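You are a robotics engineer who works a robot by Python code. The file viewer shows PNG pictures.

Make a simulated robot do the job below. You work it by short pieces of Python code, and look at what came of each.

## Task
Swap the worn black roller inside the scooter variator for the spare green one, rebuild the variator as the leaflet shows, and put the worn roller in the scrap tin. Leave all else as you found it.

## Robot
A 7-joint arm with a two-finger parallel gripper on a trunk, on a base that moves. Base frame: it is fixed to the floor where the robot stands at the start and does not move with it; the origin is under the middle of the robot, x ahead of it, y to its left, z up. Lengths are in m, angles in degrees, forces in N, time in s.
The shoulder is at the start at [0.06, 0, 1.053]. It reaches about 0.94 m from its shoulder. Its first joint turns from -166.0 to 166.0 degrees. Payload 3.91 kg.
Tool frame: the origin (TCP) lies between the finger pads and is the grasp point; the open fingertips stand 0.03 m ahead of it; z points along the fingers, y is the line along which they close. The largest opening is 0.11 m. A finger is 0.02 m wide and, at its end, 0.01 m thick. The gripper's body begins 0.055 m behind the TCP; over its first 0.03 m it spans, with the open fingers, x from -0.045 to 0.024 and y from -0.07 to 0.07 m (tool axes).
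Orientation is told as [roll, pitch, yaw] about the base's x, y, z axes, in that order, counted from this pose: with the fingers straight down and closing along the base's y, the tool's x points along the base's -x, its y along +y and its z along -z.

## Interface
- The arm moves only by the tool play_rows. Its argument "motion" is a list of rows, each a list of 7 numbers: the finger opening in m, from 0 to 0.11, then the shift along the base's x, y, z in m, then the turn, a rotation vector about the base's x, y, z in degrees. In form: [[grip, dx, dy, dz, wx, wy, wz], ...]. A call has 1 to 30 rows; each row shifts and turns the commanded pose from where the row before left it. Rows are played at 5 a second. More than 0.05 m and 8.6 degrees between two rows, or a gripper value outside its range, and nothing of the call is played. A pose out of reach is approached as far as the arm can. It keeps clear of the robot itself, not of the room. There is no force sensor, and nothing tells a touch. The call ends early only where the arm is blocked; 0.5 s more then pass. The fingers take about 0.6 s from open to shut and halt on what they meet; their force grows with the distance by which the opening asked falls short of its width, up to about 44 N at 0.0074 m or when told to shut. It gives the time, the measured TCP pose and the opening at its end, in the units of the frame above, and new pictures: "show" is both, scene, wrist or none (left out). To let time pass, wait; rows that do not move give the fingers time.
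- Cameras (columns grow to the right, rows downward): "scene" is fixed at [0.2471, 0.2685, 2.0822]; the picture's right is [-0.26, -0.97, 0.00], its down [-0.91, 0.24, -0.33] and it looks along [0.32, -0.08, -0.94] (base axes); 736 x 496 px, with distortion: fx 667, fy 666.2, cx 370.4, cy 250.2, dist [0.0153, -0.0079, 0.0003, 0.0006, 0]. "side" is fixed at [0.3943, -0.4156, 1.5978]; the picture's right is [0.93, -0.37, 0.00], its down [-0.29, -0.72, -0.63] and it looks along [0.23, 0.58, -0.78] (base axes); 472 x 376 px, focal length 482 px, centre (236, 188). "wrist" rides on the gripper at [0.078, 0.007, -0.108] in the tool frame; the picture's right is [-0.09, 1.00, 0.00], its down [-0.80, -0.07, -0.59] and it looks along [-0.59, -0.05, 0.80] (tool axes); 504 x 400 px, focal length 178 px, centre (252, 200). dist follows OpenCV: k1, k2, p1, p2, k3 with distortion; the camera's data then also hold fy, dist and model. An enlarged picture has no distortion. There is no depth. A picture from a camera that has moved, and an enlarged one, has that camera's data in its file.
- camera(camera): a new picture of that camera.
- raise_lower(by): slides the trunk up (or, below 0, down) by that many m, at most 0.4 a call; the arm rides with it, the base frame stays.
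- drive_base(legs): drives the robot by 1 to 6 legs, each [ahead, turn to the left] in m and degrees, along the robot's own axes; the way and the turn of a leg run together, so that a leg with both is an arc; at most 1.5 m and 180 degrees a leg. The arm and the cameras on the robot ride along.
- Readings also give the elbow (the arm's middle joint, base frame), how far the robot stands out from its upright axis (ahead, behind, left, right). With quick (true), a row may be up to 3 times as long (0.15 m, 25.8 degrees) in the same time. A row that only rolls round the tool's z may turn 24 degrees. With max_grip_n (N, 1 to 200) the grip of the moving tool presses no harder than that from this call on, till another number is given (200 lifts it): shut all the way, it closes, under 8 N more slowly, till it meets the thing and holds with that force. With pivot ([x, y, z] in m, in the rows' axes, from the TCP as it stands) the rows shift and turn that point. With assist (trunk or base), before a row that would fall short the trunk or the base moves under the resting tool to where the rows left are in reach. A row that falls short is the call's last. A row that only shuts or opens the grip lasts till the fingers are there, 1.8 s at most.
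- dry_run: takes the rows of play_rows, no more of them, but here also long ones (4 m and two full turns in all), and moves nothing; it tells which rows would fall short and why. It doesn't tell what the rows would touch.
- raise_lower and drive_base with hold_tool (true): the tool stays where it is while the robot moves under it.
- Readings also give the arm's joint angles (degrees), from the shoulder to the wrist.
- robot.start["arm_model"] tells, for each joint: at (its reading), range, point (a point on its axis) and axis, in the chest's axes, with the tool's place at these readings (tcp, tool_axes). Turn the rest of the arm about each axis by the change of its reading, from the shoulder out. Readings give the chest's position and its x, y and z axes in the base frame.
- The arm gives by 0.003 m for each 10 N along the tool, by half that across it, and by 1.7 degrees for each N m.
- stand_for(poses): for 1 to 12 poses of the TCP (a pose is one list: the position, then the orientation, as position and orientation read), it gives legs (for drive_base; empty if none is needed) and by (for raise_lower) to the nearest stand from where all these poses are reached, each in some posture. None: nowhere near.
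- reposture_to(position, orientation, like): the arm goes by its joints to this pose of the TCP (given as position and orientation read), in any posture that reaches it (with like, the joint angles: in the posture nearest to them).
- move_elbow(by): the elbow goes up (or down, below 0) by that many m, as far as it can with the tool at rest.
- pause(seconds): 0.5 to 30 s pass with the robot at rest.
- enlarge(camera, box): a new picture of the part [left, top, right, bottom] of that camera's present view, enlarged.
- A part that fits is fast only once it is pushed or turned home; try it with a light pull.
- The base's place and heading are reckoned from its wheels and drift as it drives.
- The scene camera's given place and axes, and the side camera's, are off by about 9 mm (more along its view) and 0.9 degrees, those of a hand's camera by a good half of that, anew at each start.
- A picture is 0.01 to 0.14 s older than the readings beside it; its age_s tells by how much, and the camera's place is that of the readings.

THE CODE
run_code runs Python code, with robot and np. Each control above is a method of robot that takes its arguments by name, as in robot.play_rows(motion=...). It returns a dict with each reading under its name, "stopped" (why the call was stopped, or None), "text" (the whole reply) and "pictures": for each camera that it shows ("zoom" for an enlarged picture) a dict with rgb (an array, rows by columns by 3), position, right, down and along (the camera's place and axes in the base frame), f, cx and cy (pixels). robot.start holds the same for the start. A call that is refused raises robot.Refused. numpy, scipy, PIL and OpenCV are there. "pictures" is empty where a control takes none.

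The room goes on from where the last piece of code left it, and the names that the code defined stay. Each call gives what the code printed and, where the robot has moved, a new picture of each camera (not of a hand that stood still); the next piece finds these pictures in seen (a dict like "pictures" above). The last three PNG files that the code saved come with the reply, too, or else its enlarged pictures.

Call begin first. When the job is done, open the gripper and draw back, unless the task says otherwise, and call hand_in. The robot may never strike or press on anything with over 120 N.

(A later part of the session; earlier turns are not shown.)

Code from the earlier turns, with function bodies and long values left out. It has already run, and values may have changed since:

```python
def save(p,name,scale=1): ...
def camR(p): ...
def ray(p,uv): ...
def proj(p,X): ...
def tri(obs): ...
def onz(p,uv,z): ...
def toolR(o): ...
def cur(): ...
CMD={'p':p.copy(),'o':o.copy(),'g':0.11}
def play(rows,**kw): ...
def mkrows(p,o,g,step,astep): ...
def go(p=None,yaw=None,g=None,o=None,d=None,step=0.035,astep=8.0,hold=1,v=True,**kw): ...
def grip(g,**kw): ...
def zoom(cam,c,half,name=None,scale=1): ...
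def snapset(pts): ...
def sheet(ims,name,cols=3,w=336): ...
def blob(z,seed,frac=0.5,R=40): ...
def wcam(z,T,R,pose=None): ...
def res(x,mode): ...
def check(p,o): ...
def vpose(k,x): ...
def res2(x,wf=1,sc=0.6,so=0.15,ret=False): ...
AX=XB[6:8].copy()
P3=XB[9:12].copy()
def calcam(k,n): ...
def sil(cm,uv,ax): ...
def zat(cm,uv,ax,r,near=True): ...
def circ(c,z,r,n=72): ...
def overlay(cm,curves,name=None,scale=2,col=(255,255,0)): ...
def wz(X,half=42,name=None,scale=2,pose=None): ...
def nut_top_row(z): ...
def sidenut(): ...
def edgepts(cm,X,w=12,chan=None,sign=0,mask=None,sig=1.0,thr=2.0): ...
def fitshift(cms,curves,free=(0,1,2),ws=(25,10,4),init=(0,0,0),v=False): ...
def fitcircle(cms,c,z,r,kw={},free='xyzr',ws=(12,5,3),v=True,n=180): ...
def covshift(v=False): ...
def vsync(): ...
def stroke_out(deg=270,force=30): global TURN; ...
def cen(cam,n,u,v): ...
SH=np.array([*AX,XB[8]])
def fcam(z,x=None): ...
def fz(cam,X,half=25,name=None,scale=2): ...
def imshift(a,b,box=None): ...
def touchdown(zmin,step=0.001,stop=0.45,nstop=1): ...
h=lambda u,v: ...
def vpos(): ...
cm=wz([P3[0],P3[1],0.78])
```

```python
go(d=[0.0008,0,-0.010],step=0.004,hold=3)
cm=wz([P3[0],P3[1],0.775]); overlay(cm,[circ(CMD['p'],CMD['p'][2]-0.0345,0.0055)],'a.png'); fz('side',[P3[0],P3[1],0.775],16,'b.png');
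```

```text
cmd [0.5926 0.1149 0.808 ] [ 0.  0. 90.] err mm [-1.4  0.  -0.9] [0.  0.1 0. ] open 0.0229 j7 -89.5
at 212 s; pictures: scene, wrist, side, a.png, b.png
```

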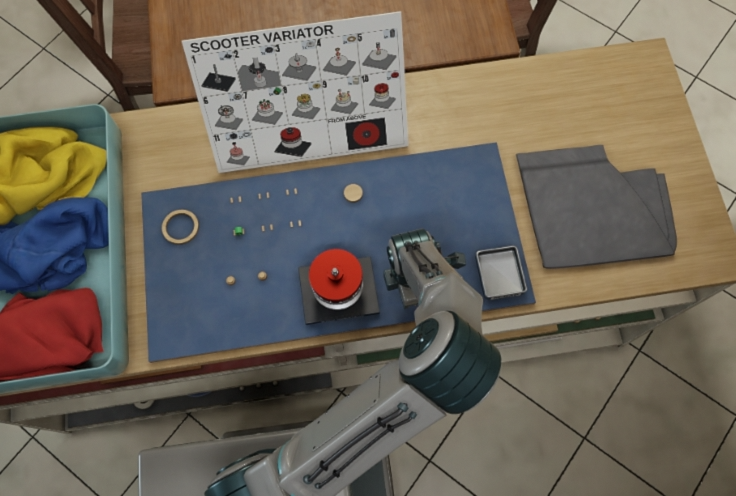

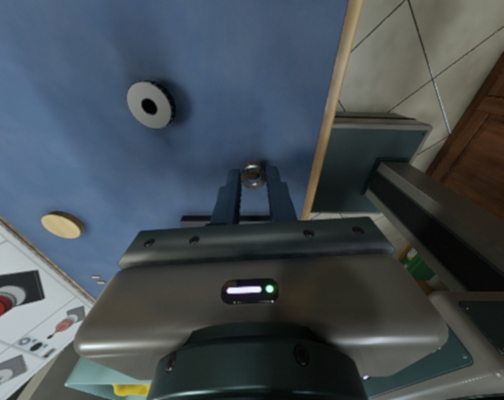

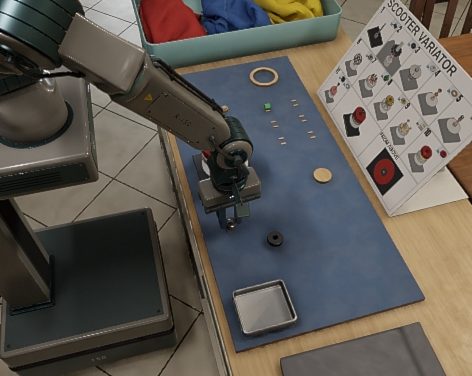

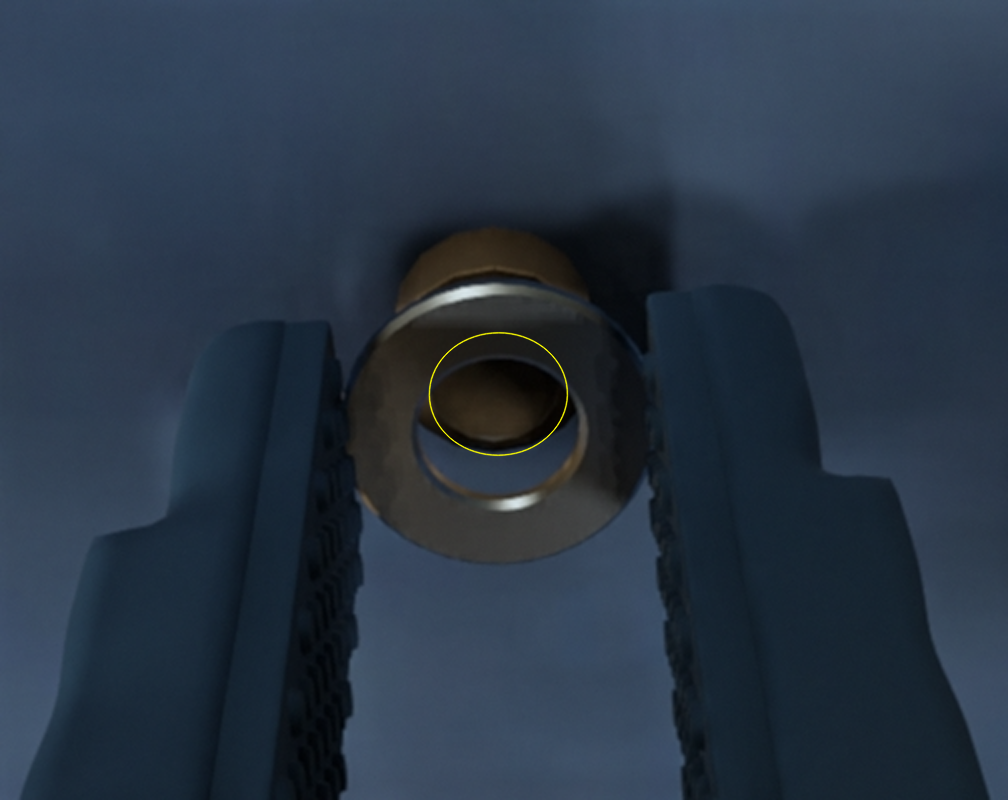

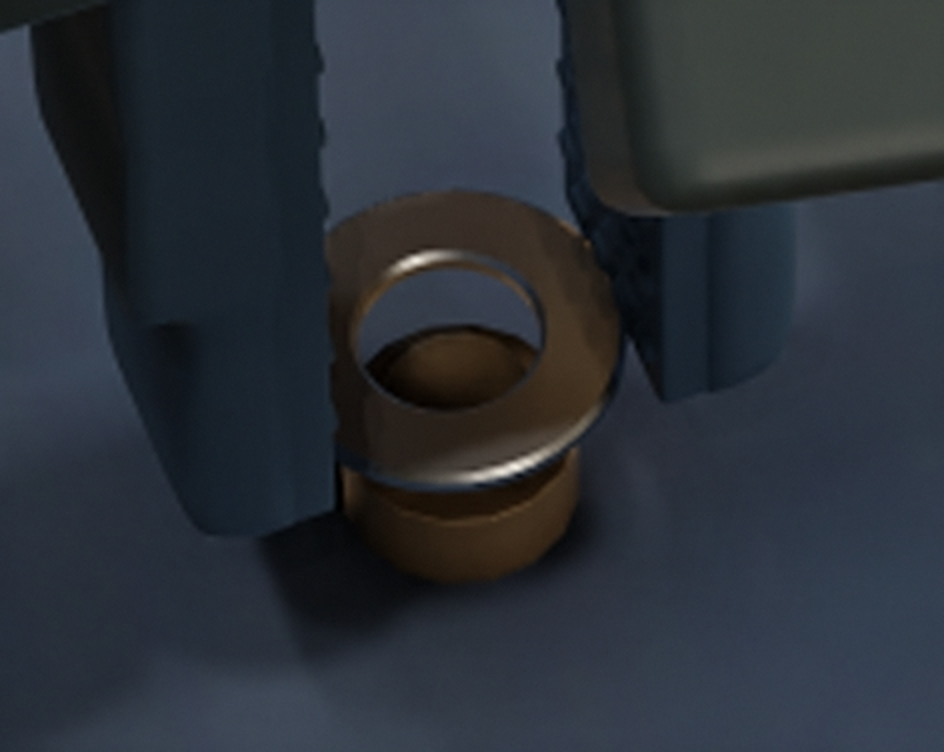

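```python
go(d=[0.0005,-0.0005,-0.0035],step=0.002,hold=3)
c1=wz([P3[0],P3[1],0.775]); s1=fz('side',[P3[0],P3[1],0.775],16)
sheet([c1,s1],'a.png',cols=2,w=700)
```

```text
cmd [0.5931 0.1144 0.8045] [ 0.  0. 90.] err mm [-1.2  0.6  0.2] [0.  0.1 0. ] open 0.0229 j7 -89.3
at 214 s; pictures: scene, wrist, side, a.png
```

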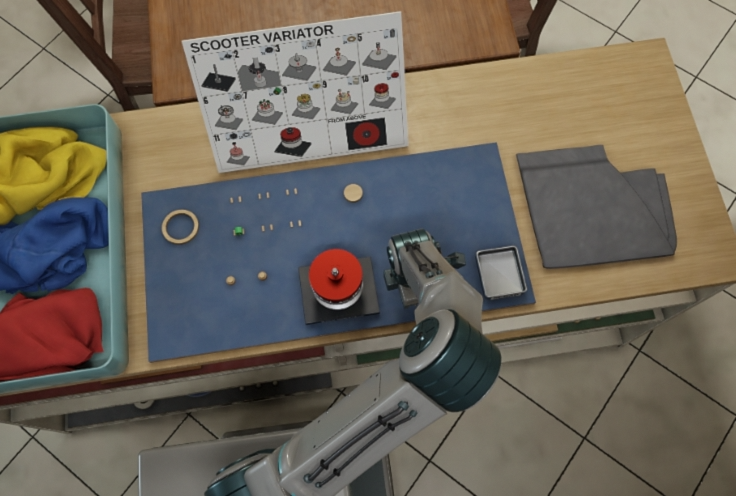

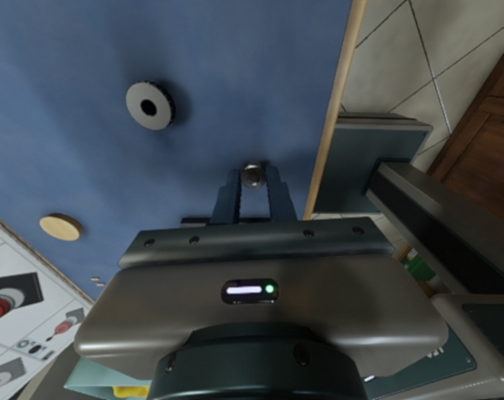

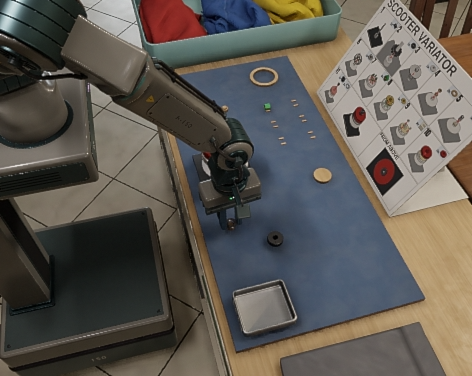

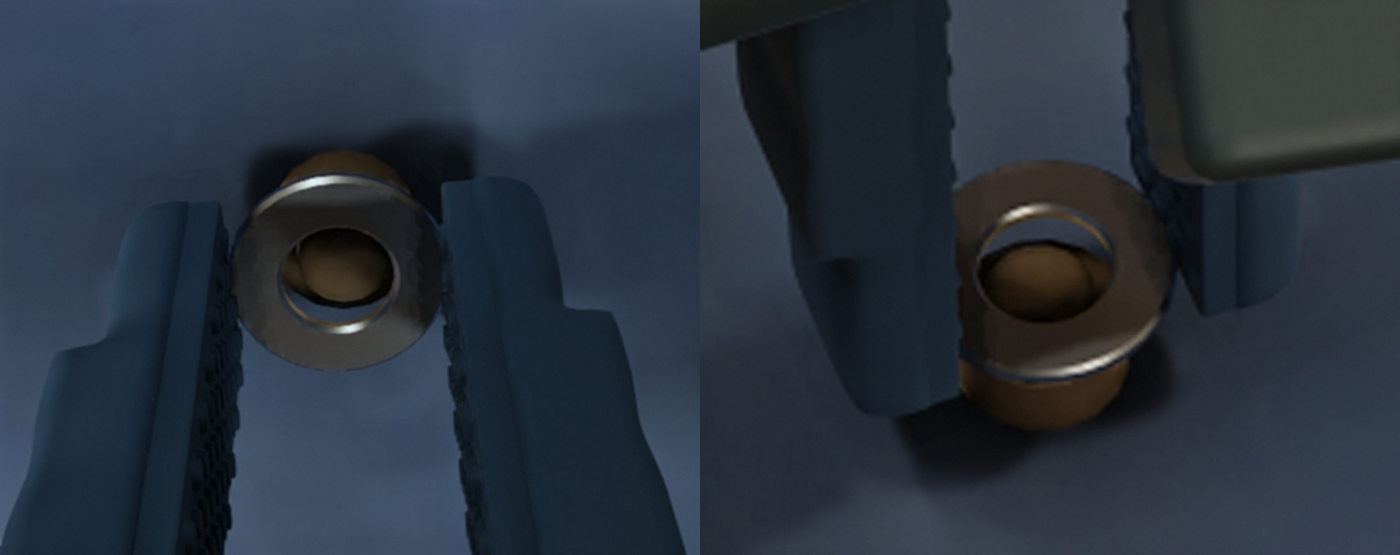

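```python
go(d=[-0.0004,0,-0.0025],step=0.0015,hold=3)
c1=wz([P3[0],P3[1],0.775]); s1=fz('side',[P3[0],P3[1],0.775],16)
sheet([c1,s1],'a.png',cols=2,w=700)
```

```text
cmd [0.5927 0.1144 0.802 ] [ 0.  0. 90.] err mm [-0.9  1.5  0.8] [0.  0.1 0. ] open 0.0229 j7 -89.1
at 215 s; pictures: scene, wrist, side, a.png
```

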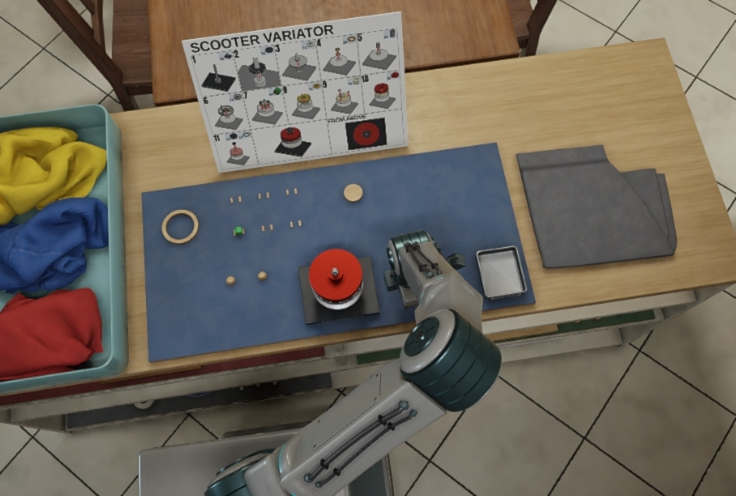

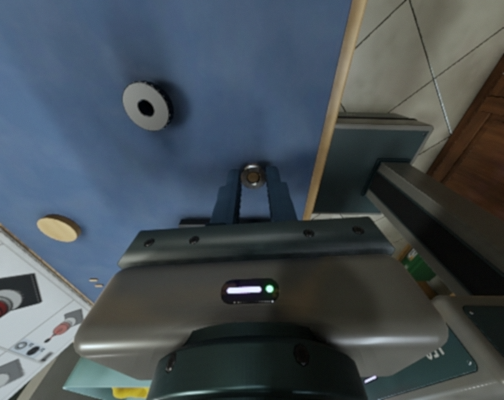

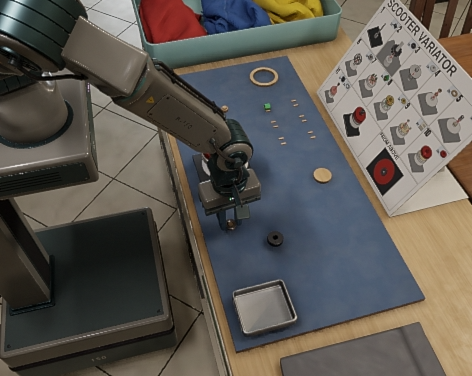

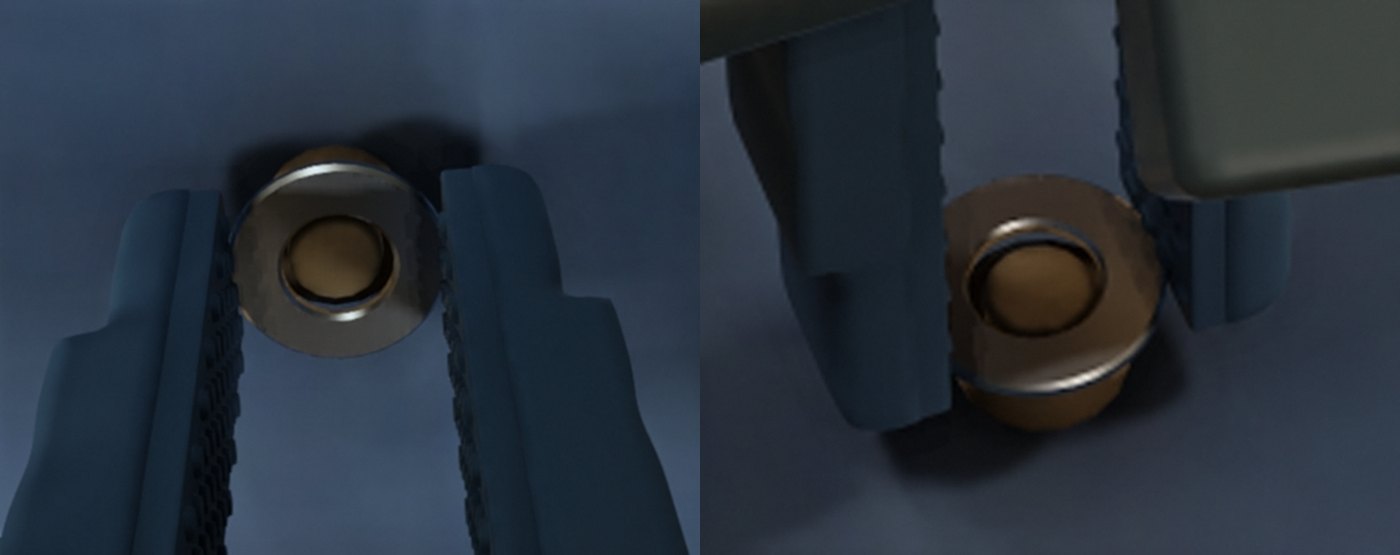

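```python
go(d=[0,0,-0.0018],step=0.001,hold=3)
c1=wz([P3[0],P3[1],0.775]); WASH_POSE=(CMD['p'].copy(),cur()[0]); WASH_IMG=c1
grip(0.036)
c2=wz([P3[0],P3[1],0.775]); WASH_IMG2=c2
go(d=[0,0,0.03],step=0.008); s1=fz('side',[P3[0],P3[1],0.775],16)
sheet([c1,c2,s1],'a.png',cols=3,w=500)
go([P3[0],P3[1],0.96]); go([*AX,0.96],yaw=-80,g=0.045,hold=2); vsync()
cm=wz([*AX,0.892],name='b.png')
```

```text
cmd [0.5927 0.1144 0.8002] [ 0.  0. 90.] err mm [-1.2 -0.4  1.8] [0.  0.1 0. ] open 0.0229 j7 -89.0
grip 0.036 -> 0.0358 err mm [-1.1  0.   1.7] None
cmd [0.5927 0.1144 0.8302] [ 0.  0. 90.] err mm [-1.7  0.5  0.5] [ 0.   0.1 -0.2] open 0.0358 j7 -91.7
cmd [0.5918 0.1149 0.96  ] [ 0.  0. 90.] err mm [ 0.2  2.5 -0.2] [ 0.   0.1 -0.2] open 0.0358 j7 -102.3
cmd [0.6288 0.2463 0.96  ] [  0.   0. -80.] err mm [-1.1  1.6 -0.9] [ 0.   0.  -0.4] open 0.0446 j7 62.0
 sync [-1.6  0.6  0.1] meas-now [ 0.6  1.1 -1. ]
at 224 s; pictures: scene, wrist, side, a.png, b.png
```

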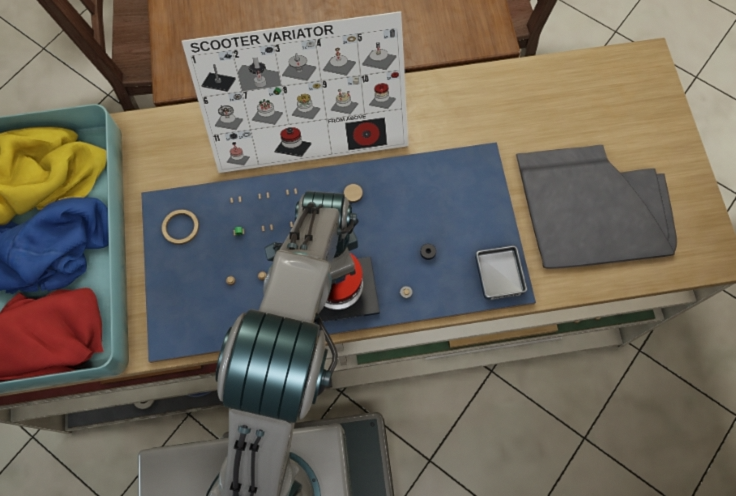

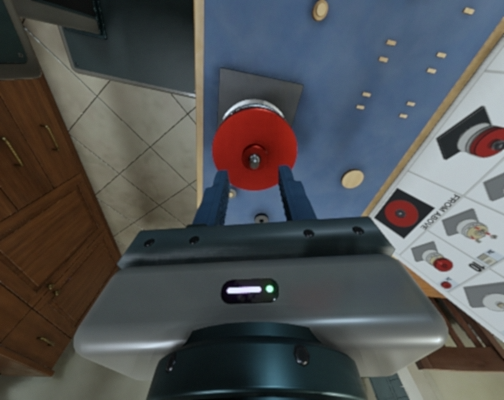

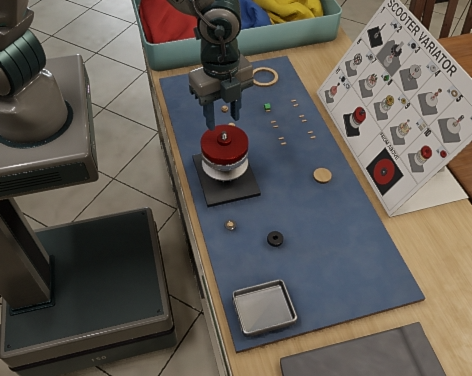

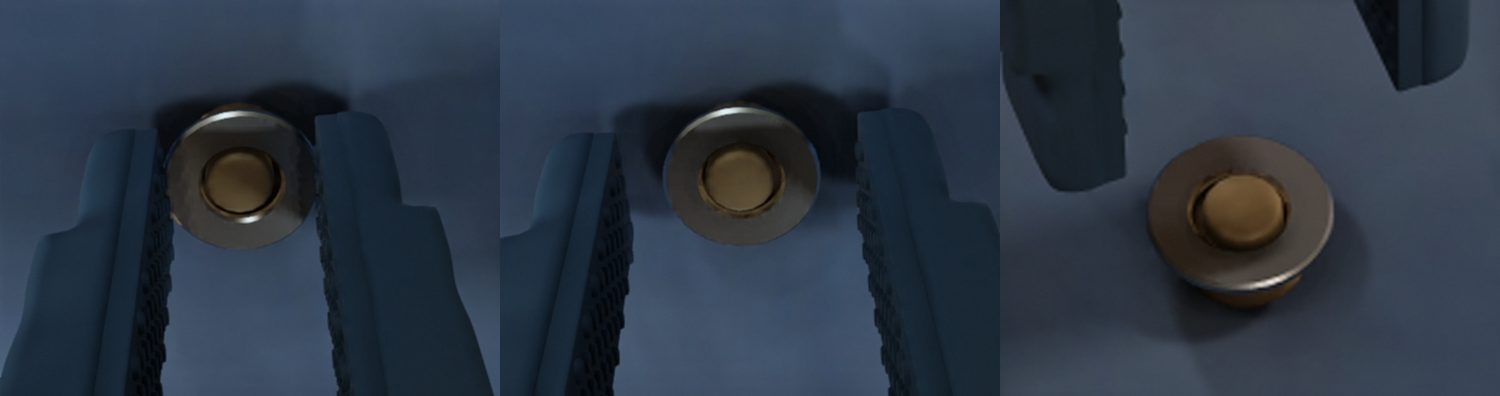

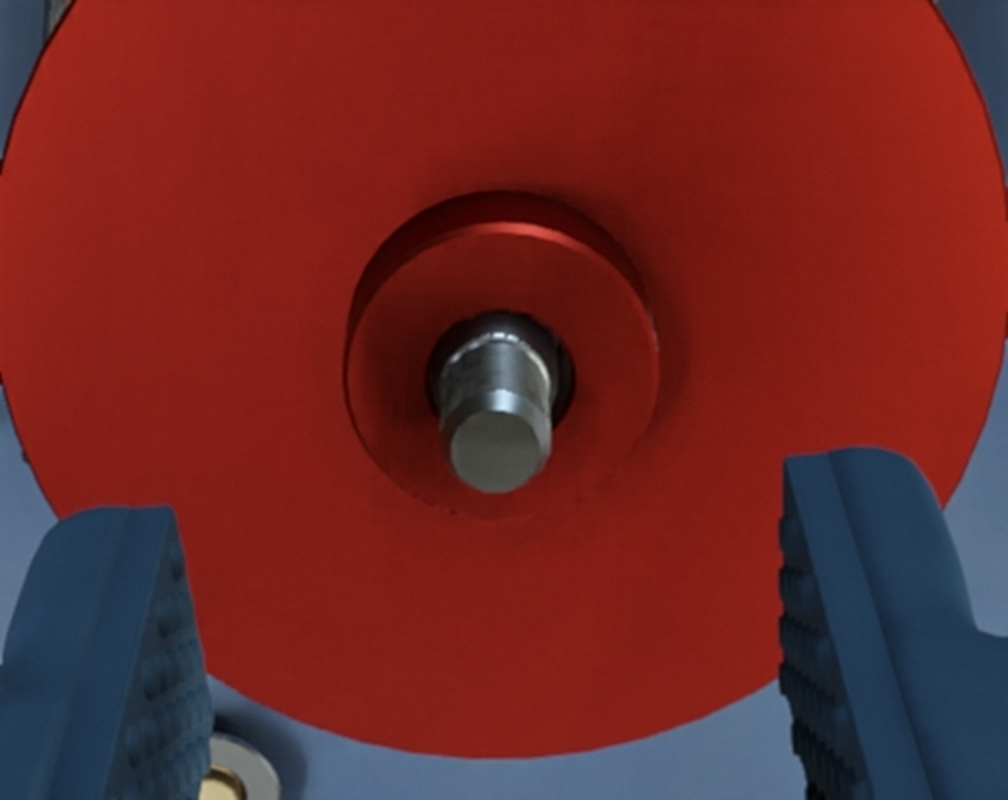

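```python
COVREF_side=fz('side',[*AX,0.865],40)
go([*AX,0.925],step=0.012,hold=2,v=False); vsync(); go([*AX,0.9105],step=0.005,hold=3,v=False); print(np.round(vpos()*1000,2))
grip(0.0,max_grip_n=25); print(np.round(vpos()*1000,2)); Z_GRIPCOV=CMD['p'].copy()
go(d=[0,0,0.008],step=0.002,hold=2)
fz('side',[*AX,0.865],40,'a.png'); wz([*AX,0.892],58,name='b.png');
```

```text
sync [-0.1 -0.7  1.2] meas-now [ 0.2  0.7 -1.1]
[629.22 246.44 910.15]
grip 0.0 -> 0.0272 err mm [ 1.   2.1 -1.2] None
[628.69 246.59 910.09]
cmd [0.6288 0.2463 0.9185] [  0.   0. -80.] err mm [1.  1.  0.3] [-0.1  0.  -0.3] open 0.0272 j7 64.4
at 230 s; pictures: scene, wrist, side, a.png, b.png
```

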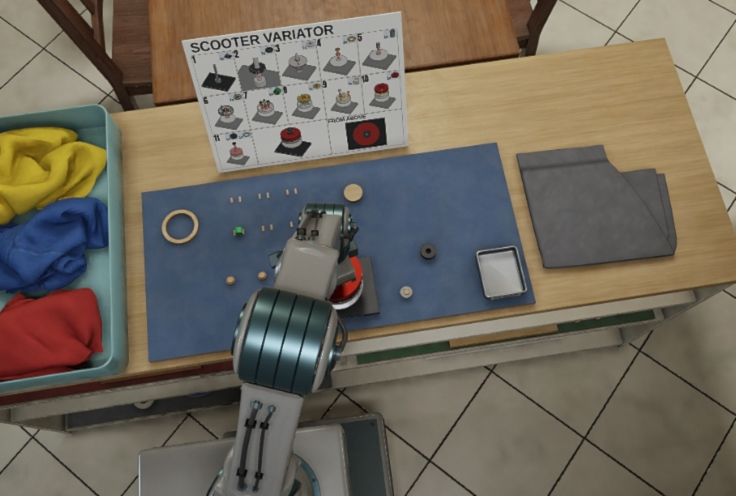

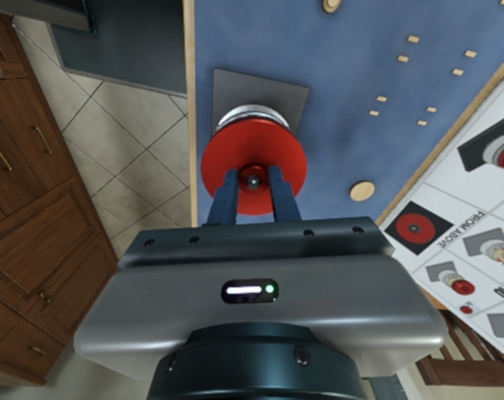

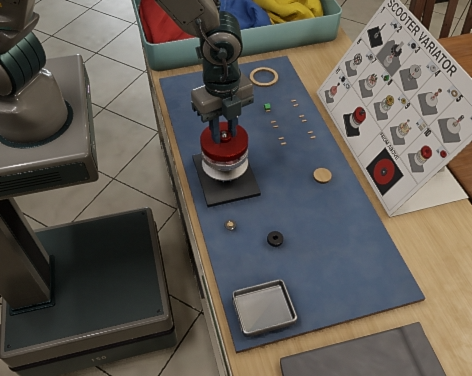

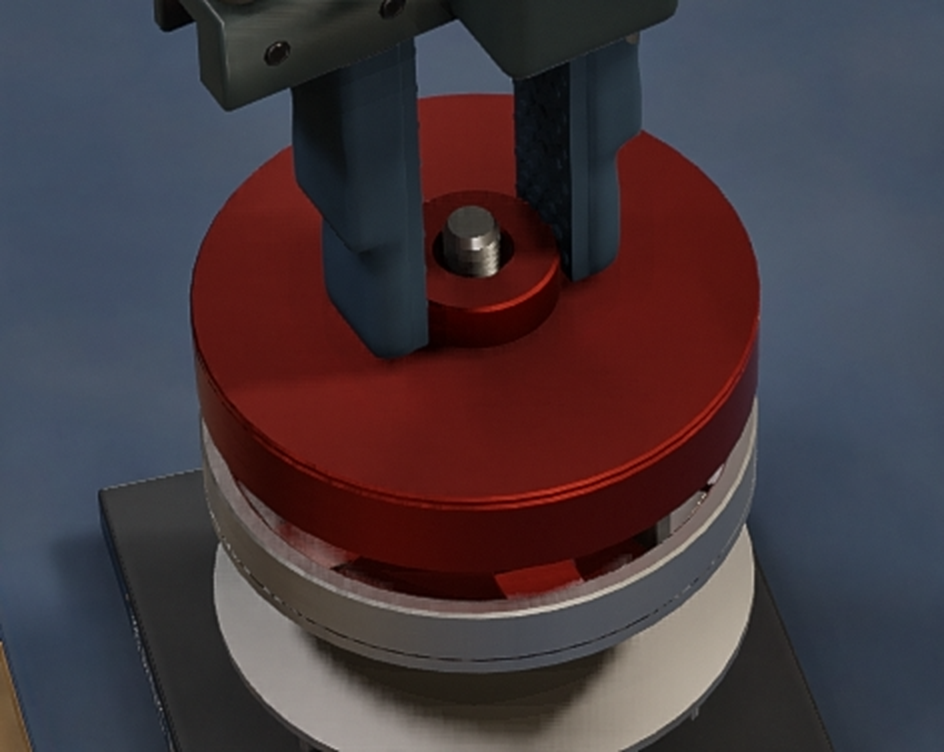

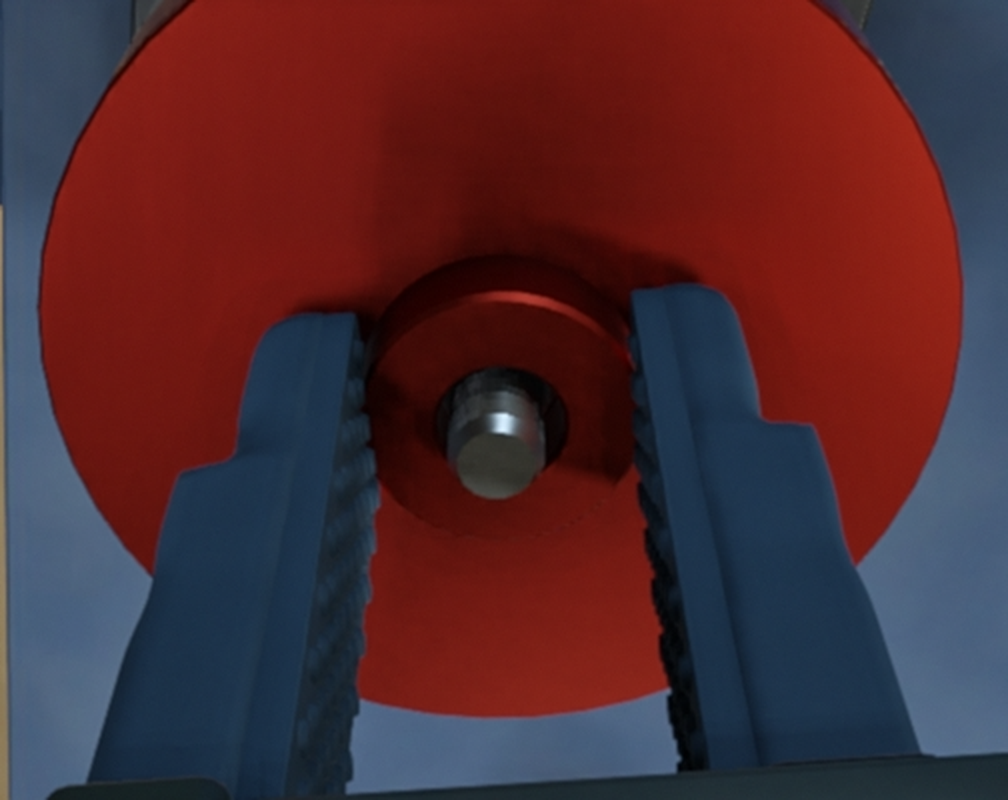

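```python
go(d=[0,0,0.02],step=0.004,v=False); go(d=[0,0,0.035],step=0.008,hold=2)
COVH_side=fz('side',[*AX,0.89],48,'a.png')
COVP=np.array([0.775,0.035])
go([*COVP,0.975],yaw=-20,step=0.02)
fz('side',[*AX,0.865],35,'b.png'); fz('scene',[*AX,0.87],45,'c.png',1.5);
```

```text
cmd [0.6288 0.2463 0.9735] [  0.   0. -80.] err mm [ 0.1  1.9 -1.9] [-0.1  0.  -0.3] open 0.0272 j7 60.7
cmd [0.775 0.035 0.975] [  0.   0. -20.] err mm [-0.1  1.  -3.1] [-0.3  0.2 -0.2] open 0.0272 j7 -5.2
at 236 s; pictures: scene, wrist, side, a.png, b.png, c.png
```

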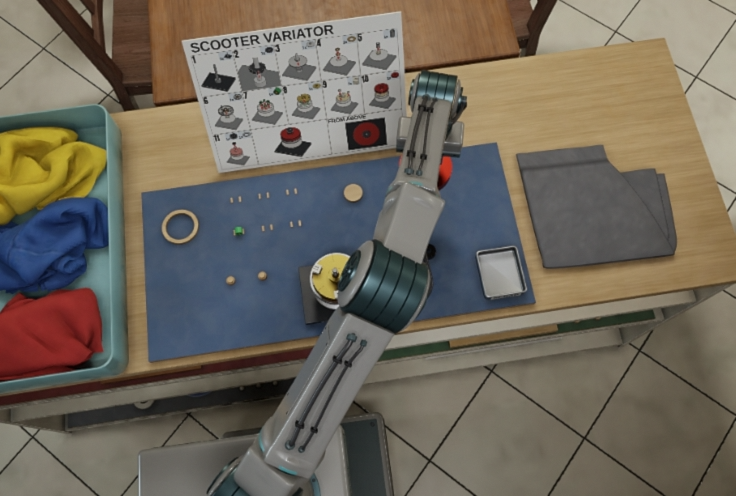

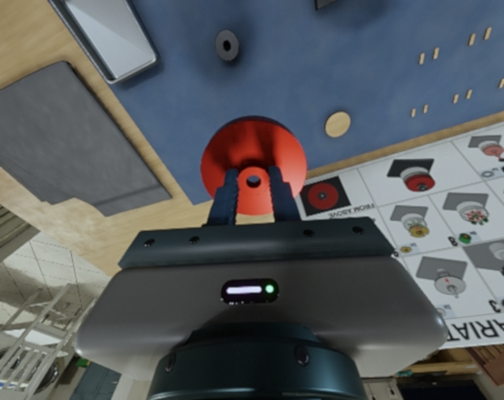

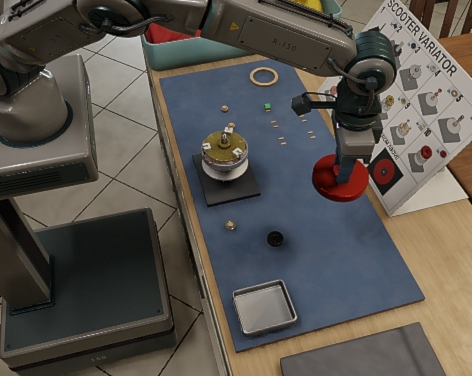

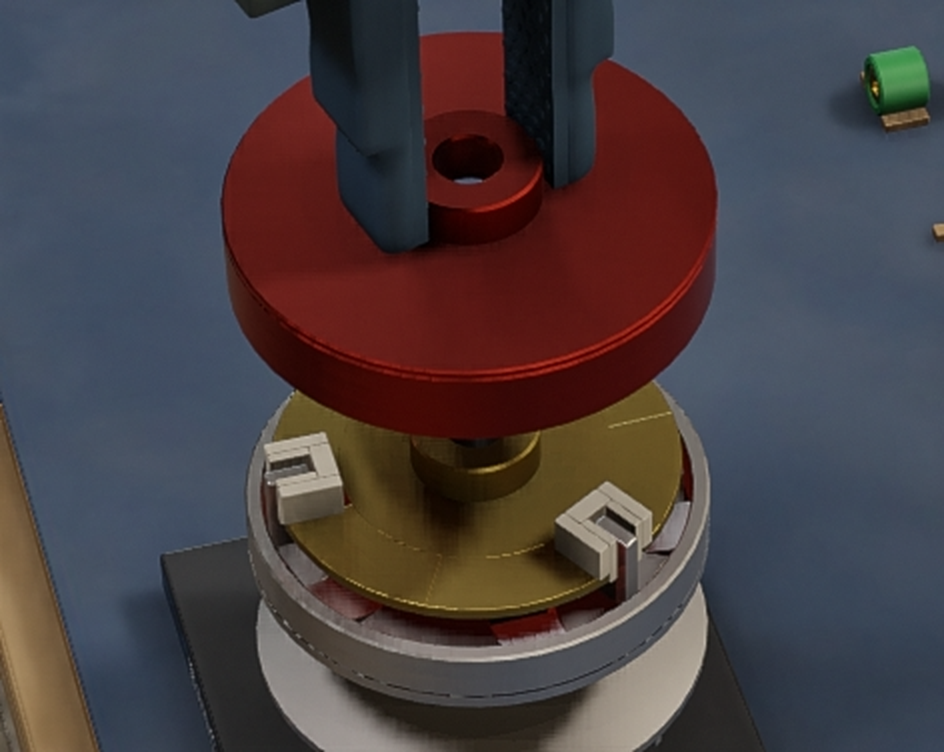

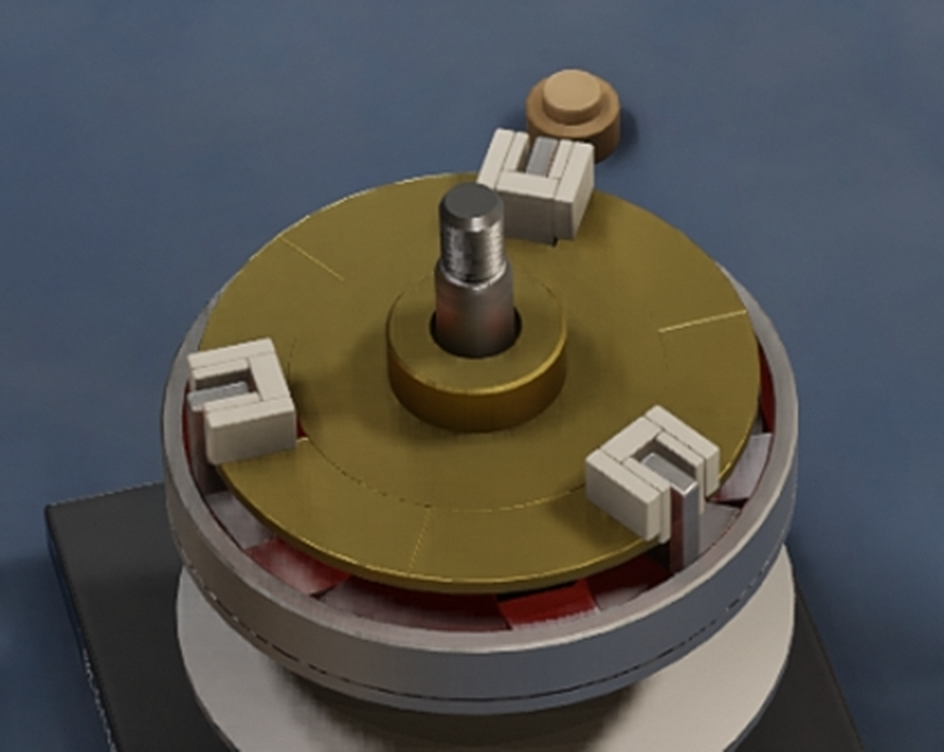

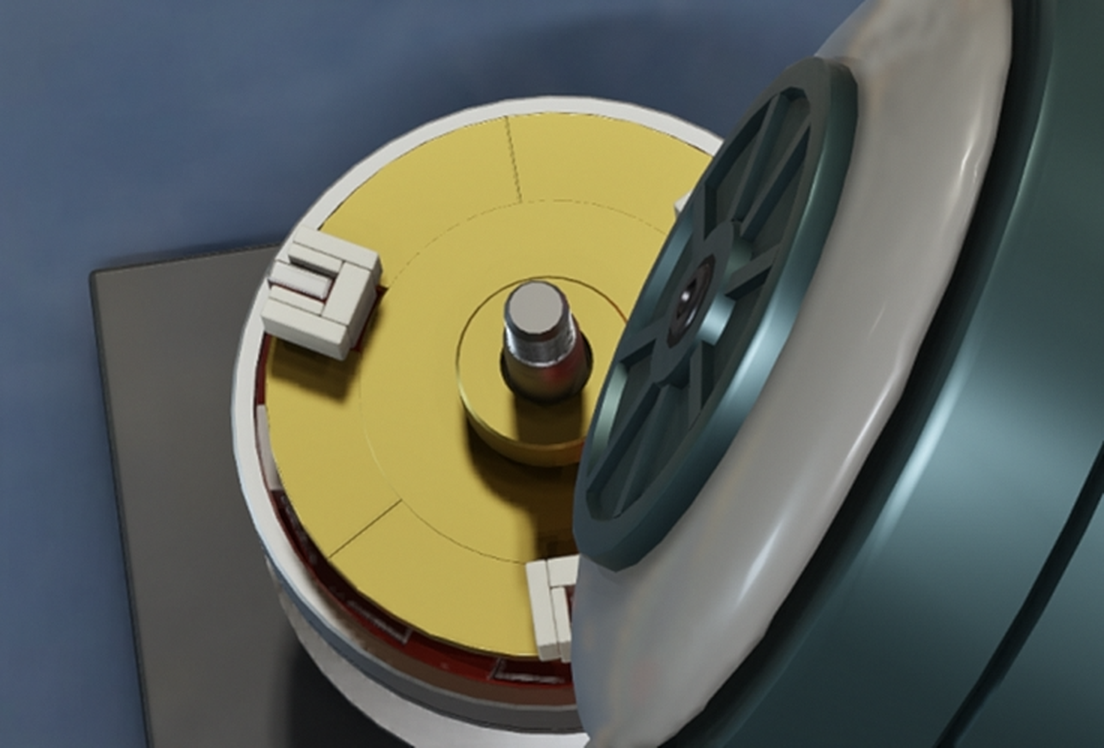

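```python
go([*COVP,0.84],step=0.03); go([*COVP,0.819],step=0.008,hold=3)
touchdown(0.803,step=0.0015,nstop=2)
fz('side',[*COVP,0.775],40,'a.png');
```

```text
cmd [0.775 0.035 0.84 ] [  0.   0. -20.] err mm [ 2.3  4.  -0.2] [-0.3  0.2 -0.2] open 0.0272 j7 -2.4
cmd [0.775 0.035 0.819] [  0.   0. -20.] err mm [ 0.9  1.9 -1.2] [-0.3  0.2 -0.2] open 0.0272 j7 -2.4
touchdown [(np.float64(0.8175), 3.65), (np.float64(0.816), 0.72), (np.float64(0.8145), 2.55), (np.float64(0.813), 0.72), (np.float64(0.8115), 0.86), (np.float64(0.81), -0.11), (np.float64(0.8085), -0.11)] moved 8.28
at 244 s; pictures: scene, wrist, side, a.png
```

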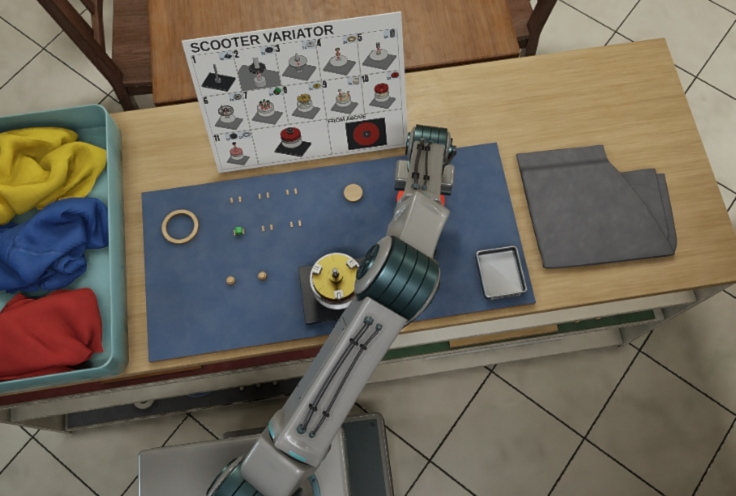

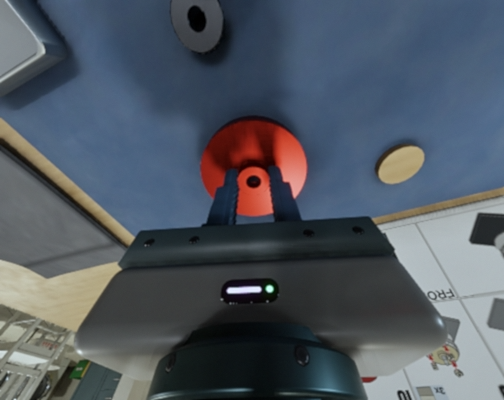

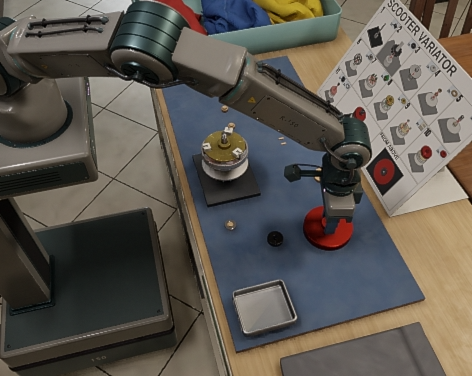

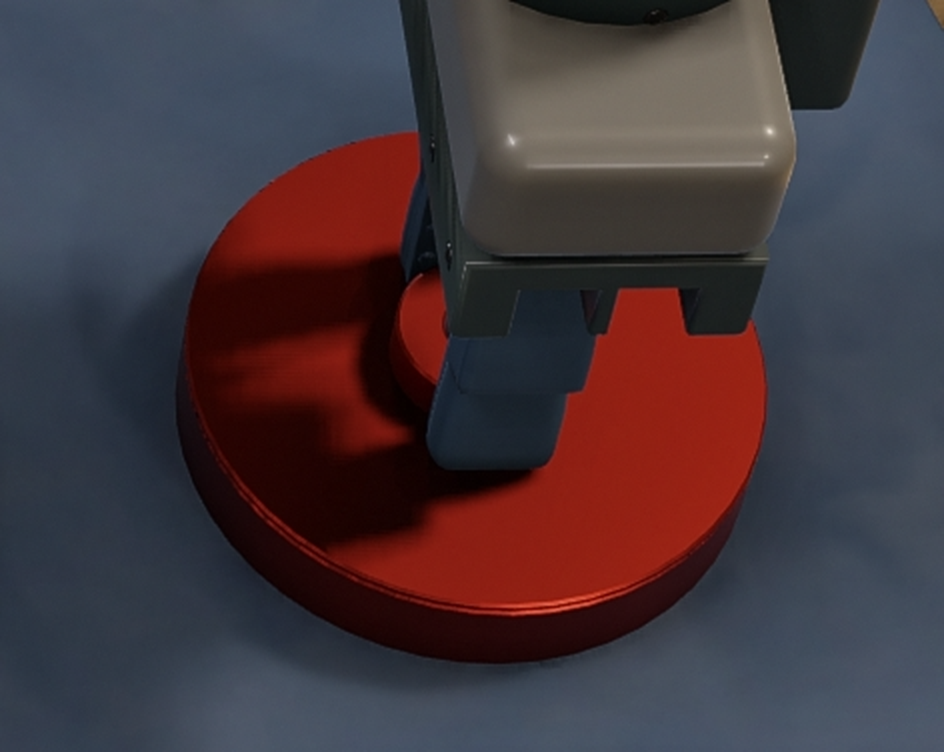

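```python
go(d=[0,0,0.0025],hold=2); COV_PUT=(CMD['p'].copy(),cur()[0]); grip(0.05)
go(d=[0,0,0.03],step=0.01); go([*COVP,0.96])
go([0.75,0.42,0.97],yaw=-20,g=0.11,hold=2)
TOP1=fz('scene',[*AX,0.87],40,'a.png',1.5); SIDE1=fz('side',[*AX,0.865],35)
RV=[]
for yaw in [-20,-110,70]:
    go([*AX,0.945],yaw=yaw,hold=2) if RV else (go([*AX,0.97],v=False),go([*AX,0.945],hold=2))
    RV.append(wz([*AX,0.868],60))
save(RV[0],'b.png',2); save(RV[1],'c.png',2)
```

```text
cmd [0.775 0.035 0.811] [  0.   0. -20.] err mm [0.3 1.8 1.6] [-0.1 -0.1 -0.4] open 0.0272 j7 -2.6
grip 0.05 -> 0.0502 err mm [ 0.7  1.4 -0.6] None
cmd [0.775 0.035 0.841] [  0.   0. -20.] err mm [-0.8  1.4 -0.7] [-0.1 -0.1 -0.4] open 0.0502 j7 -3.0
cmd [0.775 0.035 0.96 ] [  0.   0. -20.] err mm [-0.6  0.7 -0.6] [ 0.   0.  -0.4] open 0.0502 j7 -4.8
cmd [0.75 0.42 0.97] [  0.   0. -20.] err mm [-2.6  3.2 -2.4] [-0.1  0.  -0.2] open 0.1098 j7 36.9
cmd [0.6288 0.2463 0.945 ] [  0.   0. -20.] err mm [ 2.1  2.1 -1.2] [-0.1  0.  -0.2] open 0.1098 j7 10.0
cmd [0.6288 0.2463 0.945 ] [   0.    0. -110.] err mm [-0.6  1.2 -1.7] [-0.1  0.1 -0.3] open 0.1098 j7 88.5
cmd [0.6288 0.2463 0.945 ] [ 0.  0. 70.] err mm [ 0.9  0.7 -2.5] [ 0.   0.  -0.1] open 0.1098 j7 -66.3
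at 261 s; pictures: scene, wrist, side, a.png, b.png, c.png
```

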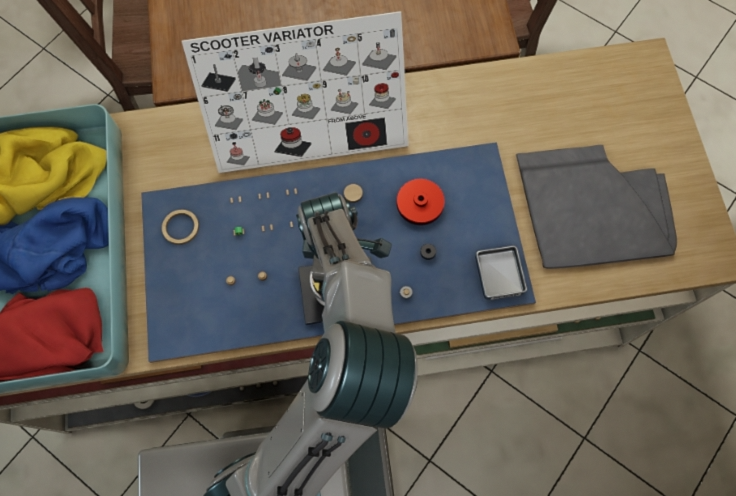

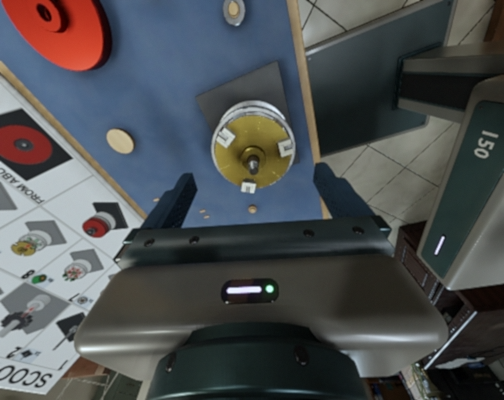

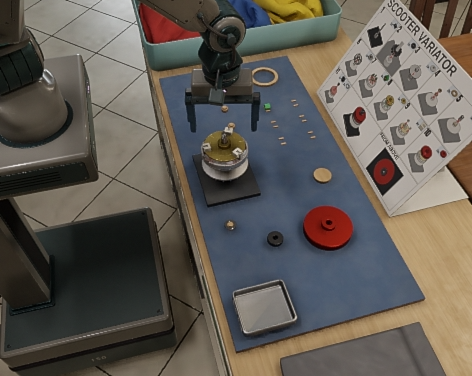

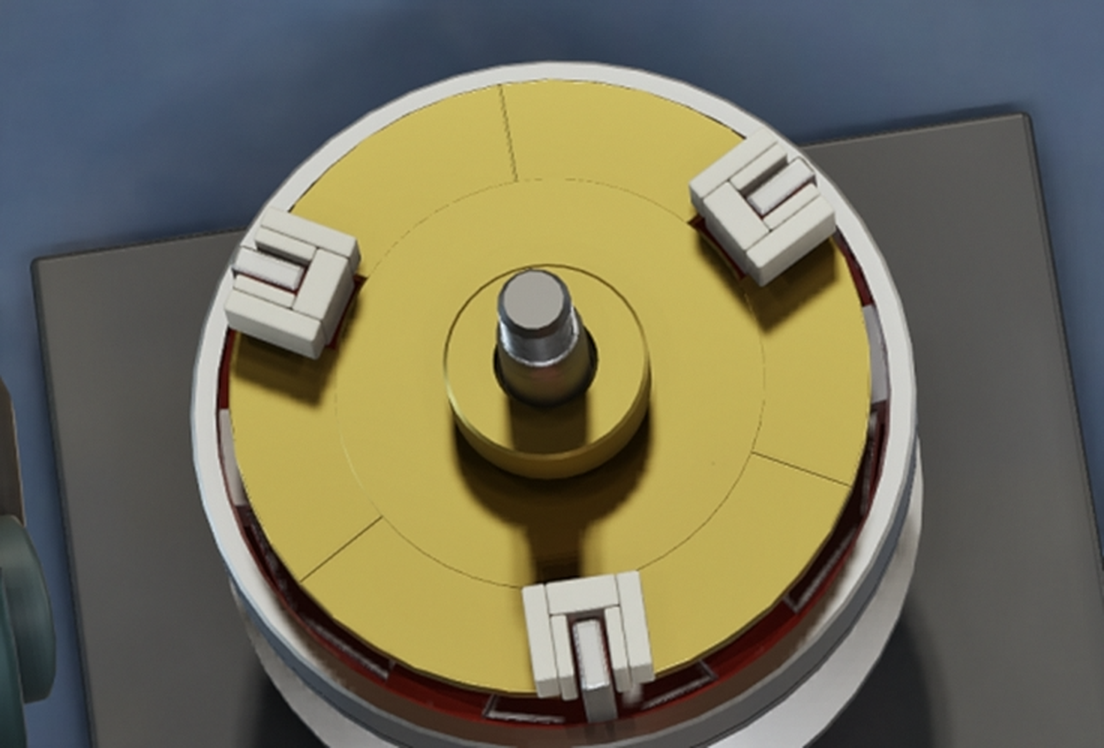

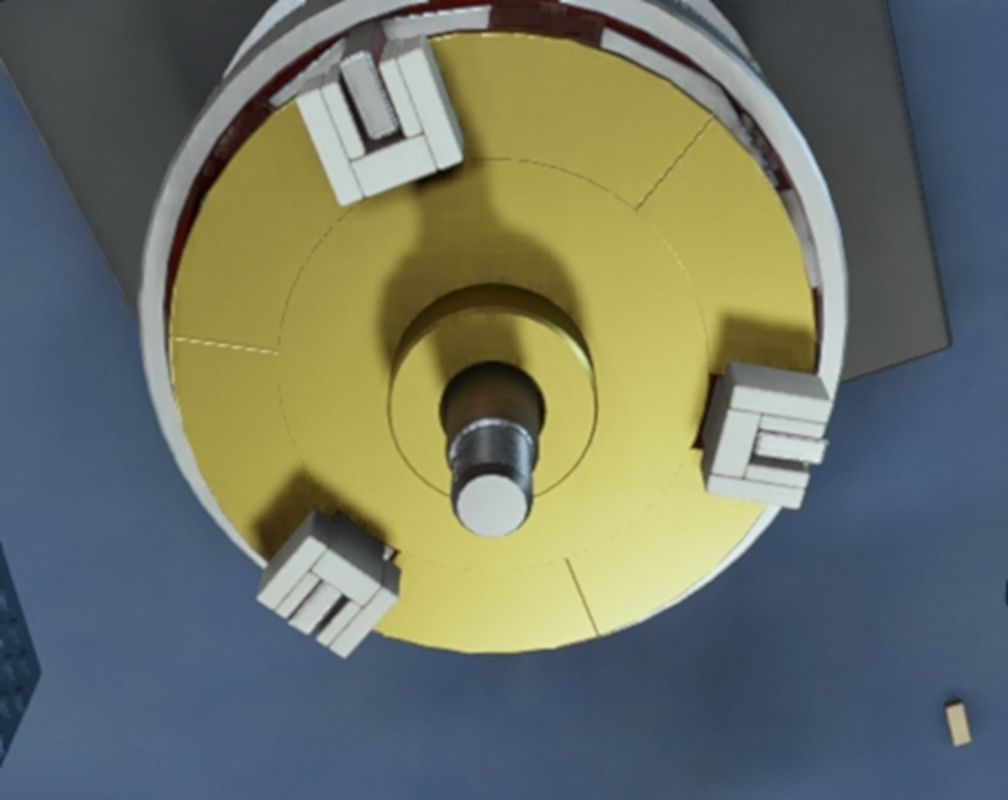

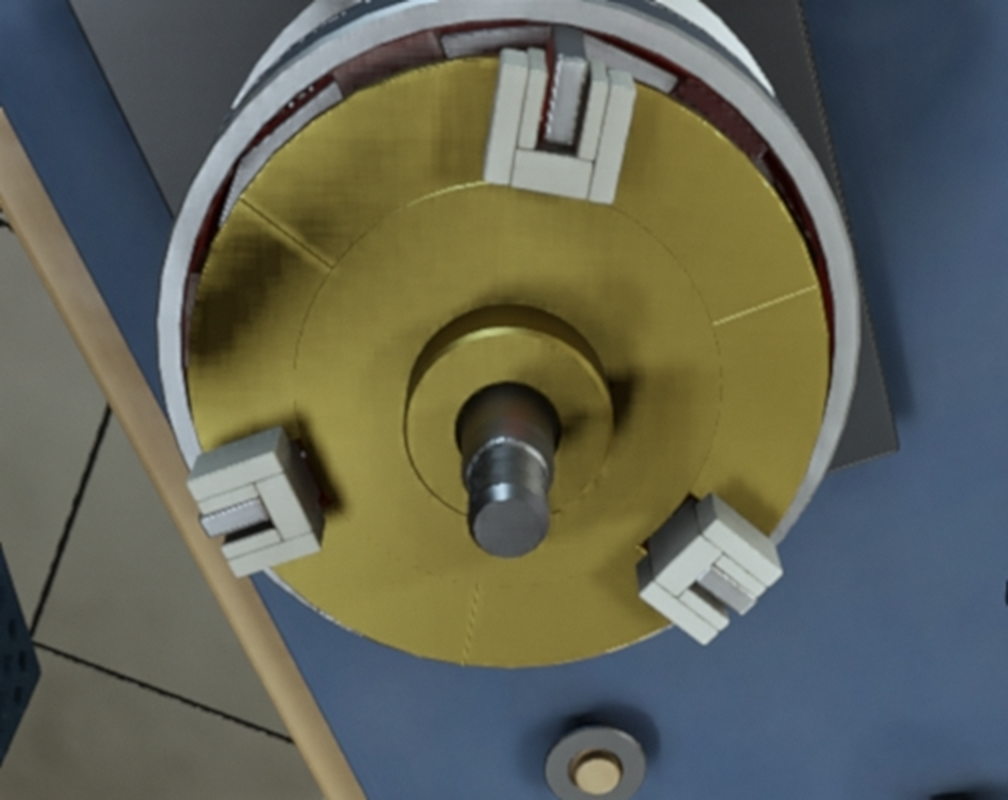

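```python
h=lambda u,v:(u/1.5,v/1.5); hs=lambda u,v:(u/2,v/2)
print('shaft check',proj(TOP1,SH)*1.5,proj(SIDE1,SH)*2)
def T2(a,b): X,e=tri([(TOP1,h(*a)),(SIDE1,hs(*b))]); return X,np.round(e[0]*1000,2),np.round(np.linalg.norm(X[:2]-AX)*1000,1),np.round(np.degrees(np.arctan2(*(X[:2]-AX)[::-1])),1)
for n,a,b in [('tip',(535,303),(471,205)),('seam in1',(516,180),(660,330)),('seam out1',(500,86),(745,313)),('seam in2',(381,519),(343,279)),('seam out2',(302,580),(282,239)),('seam in3',(752,453),(429,510)),('seam out3',(851,486),(413,573)),
   ('gA corner',(689,185),(657,406)),('gA c2',(758,266),(586,458)),('gA c3',(835,212),(647,505)),('gA c4',(765,127),(718,448))]:
    print(n,T2(a,b))
for z in [0.858,0.860,0.862]:
    print(z,[np.round(np.linalg.norm(onz(TOP1,h(*p),z)[:2]-AX)*1000,2) for p in [(192,420),(916,410),(555,62)]],[np.round(np.linalg.norm(onz(SIDE1,hs(*p),z)[:2]-AX)*1000,2) for p in [(163,430),(798,430),(480,652)]])
```

```text
shaft check [535.3045 300.2127] [469.56   200.7555]
tip (array([0.6289, 0.2464, 0.9017]), np.float64(0.12), np.float64(0.2), np.float64(41.2))
seam in1 (array([0.6585, 0.2444, 0.8654]), np.float64(0.06), np.float64(29.9), np.float64(-3.6))
seam out1 (array([0.6725, 0.2434, 0.8648]), np.float64(0.01), np.float64(43.9), np.float64(-3.7))
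seam in2 (array([0.616 , 0.273 , 0.8654]), np.float64(0.24), np.float64(29.6), np.float64(115.6))
seam out2 (array([0.6102, 0.2852, 0.865 ]), np.float64(0.11), np.float64(43.2), np.float64(115.5))
seam in3 (array([0.6123, 0.222 , 0.8653]), np.float64(0.22), np.float64(29.3), np.float64(-124.1))
seam out3 (array([0.6049, 0.2101, 0.8659]), np.float64(0.35), np.float64(43.3), np.float64(-123.4))
gA corner (array([0.6493, 0.2218, 0.8739]), np.float64(0.15), np.float64(31.9), np.float64(-50.0))
gA c2 (array([0.6354, 0.2154, 0.8743]), np.float64(0.02), np.float64(31.6), np.float64(-77.9))
gA c3 (array([0.6406, 0.2034, 0.8738]), np.float64(0.07), np.float64(44.5), np.float64(-74.5))
gA c4 (array([0.6546, 0.2098, 0.8744]), np.float64(0.09), np.float64(44.7), np.float64(-54.6))
0.858 [np.float64(49.68), np.float64(49.61), np.float64(49.04)] [np.float64(49.23), np.float64(50.26), np.float64(51.15)]
0.86 [np.float64(49.51), np.float64(49.67), np.float64(48.34)] [np.float64(49.24), np.float64(50.46), np.float64(52.9)]
0.862 [np.float64(49.35), np.float64(49.74), np.float64(47.64)] [np.float64(49.31), np.float64(50.72), np.float64(54.65)]
at 261 s; pictures: none, as the robot has not moved
```

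```python
def pol(r,a,z): return np.array([AX[0]+r*np.cos(np.radians(a)),AX[1]+r*np.sin(np.radians(a)),z])
def unit(a): return np.array([np.cos(np.radians(a)),np.sin(np.radians(a)),0])
go(yaw=-124,g=0.06,astep=8.4,v=False)
go(pol(0.030,56,0.94),hold=2)
GV=[(wz([*AX,0.868],70),wz(pol(0.037,56,0.87),30,'a.png'))]
print(check(pol(0.03,56,0.935),[0,-45,-124]))
go(pol(0.035,56,0.94),o=[0,-45,-124],hold=2)
GV.append((wz([*AX,0.868],70),wz(pol(0.037,56,0.87),30,'b.png'))); save(GV[-1][0],'c.png',2)
```

```text
cmd [0.6455 0.2711 0.94  ] [   0.    0. -124.] err mm [-0.5  1.9 -1.4] [-0.1  0.  -0.1] open 0.0599 j7 104.9
every row is in reach
cmd [0.6483 0.2753 0.94  ] [   0.  -45. -124.] err mm [-1.1  1.6 -1.9] [-0.1  0.1  0.1] open 0.0599 j7 145.6
at 269 s; pictures: scene, wrist, side, a.png, b.png, c.png
```

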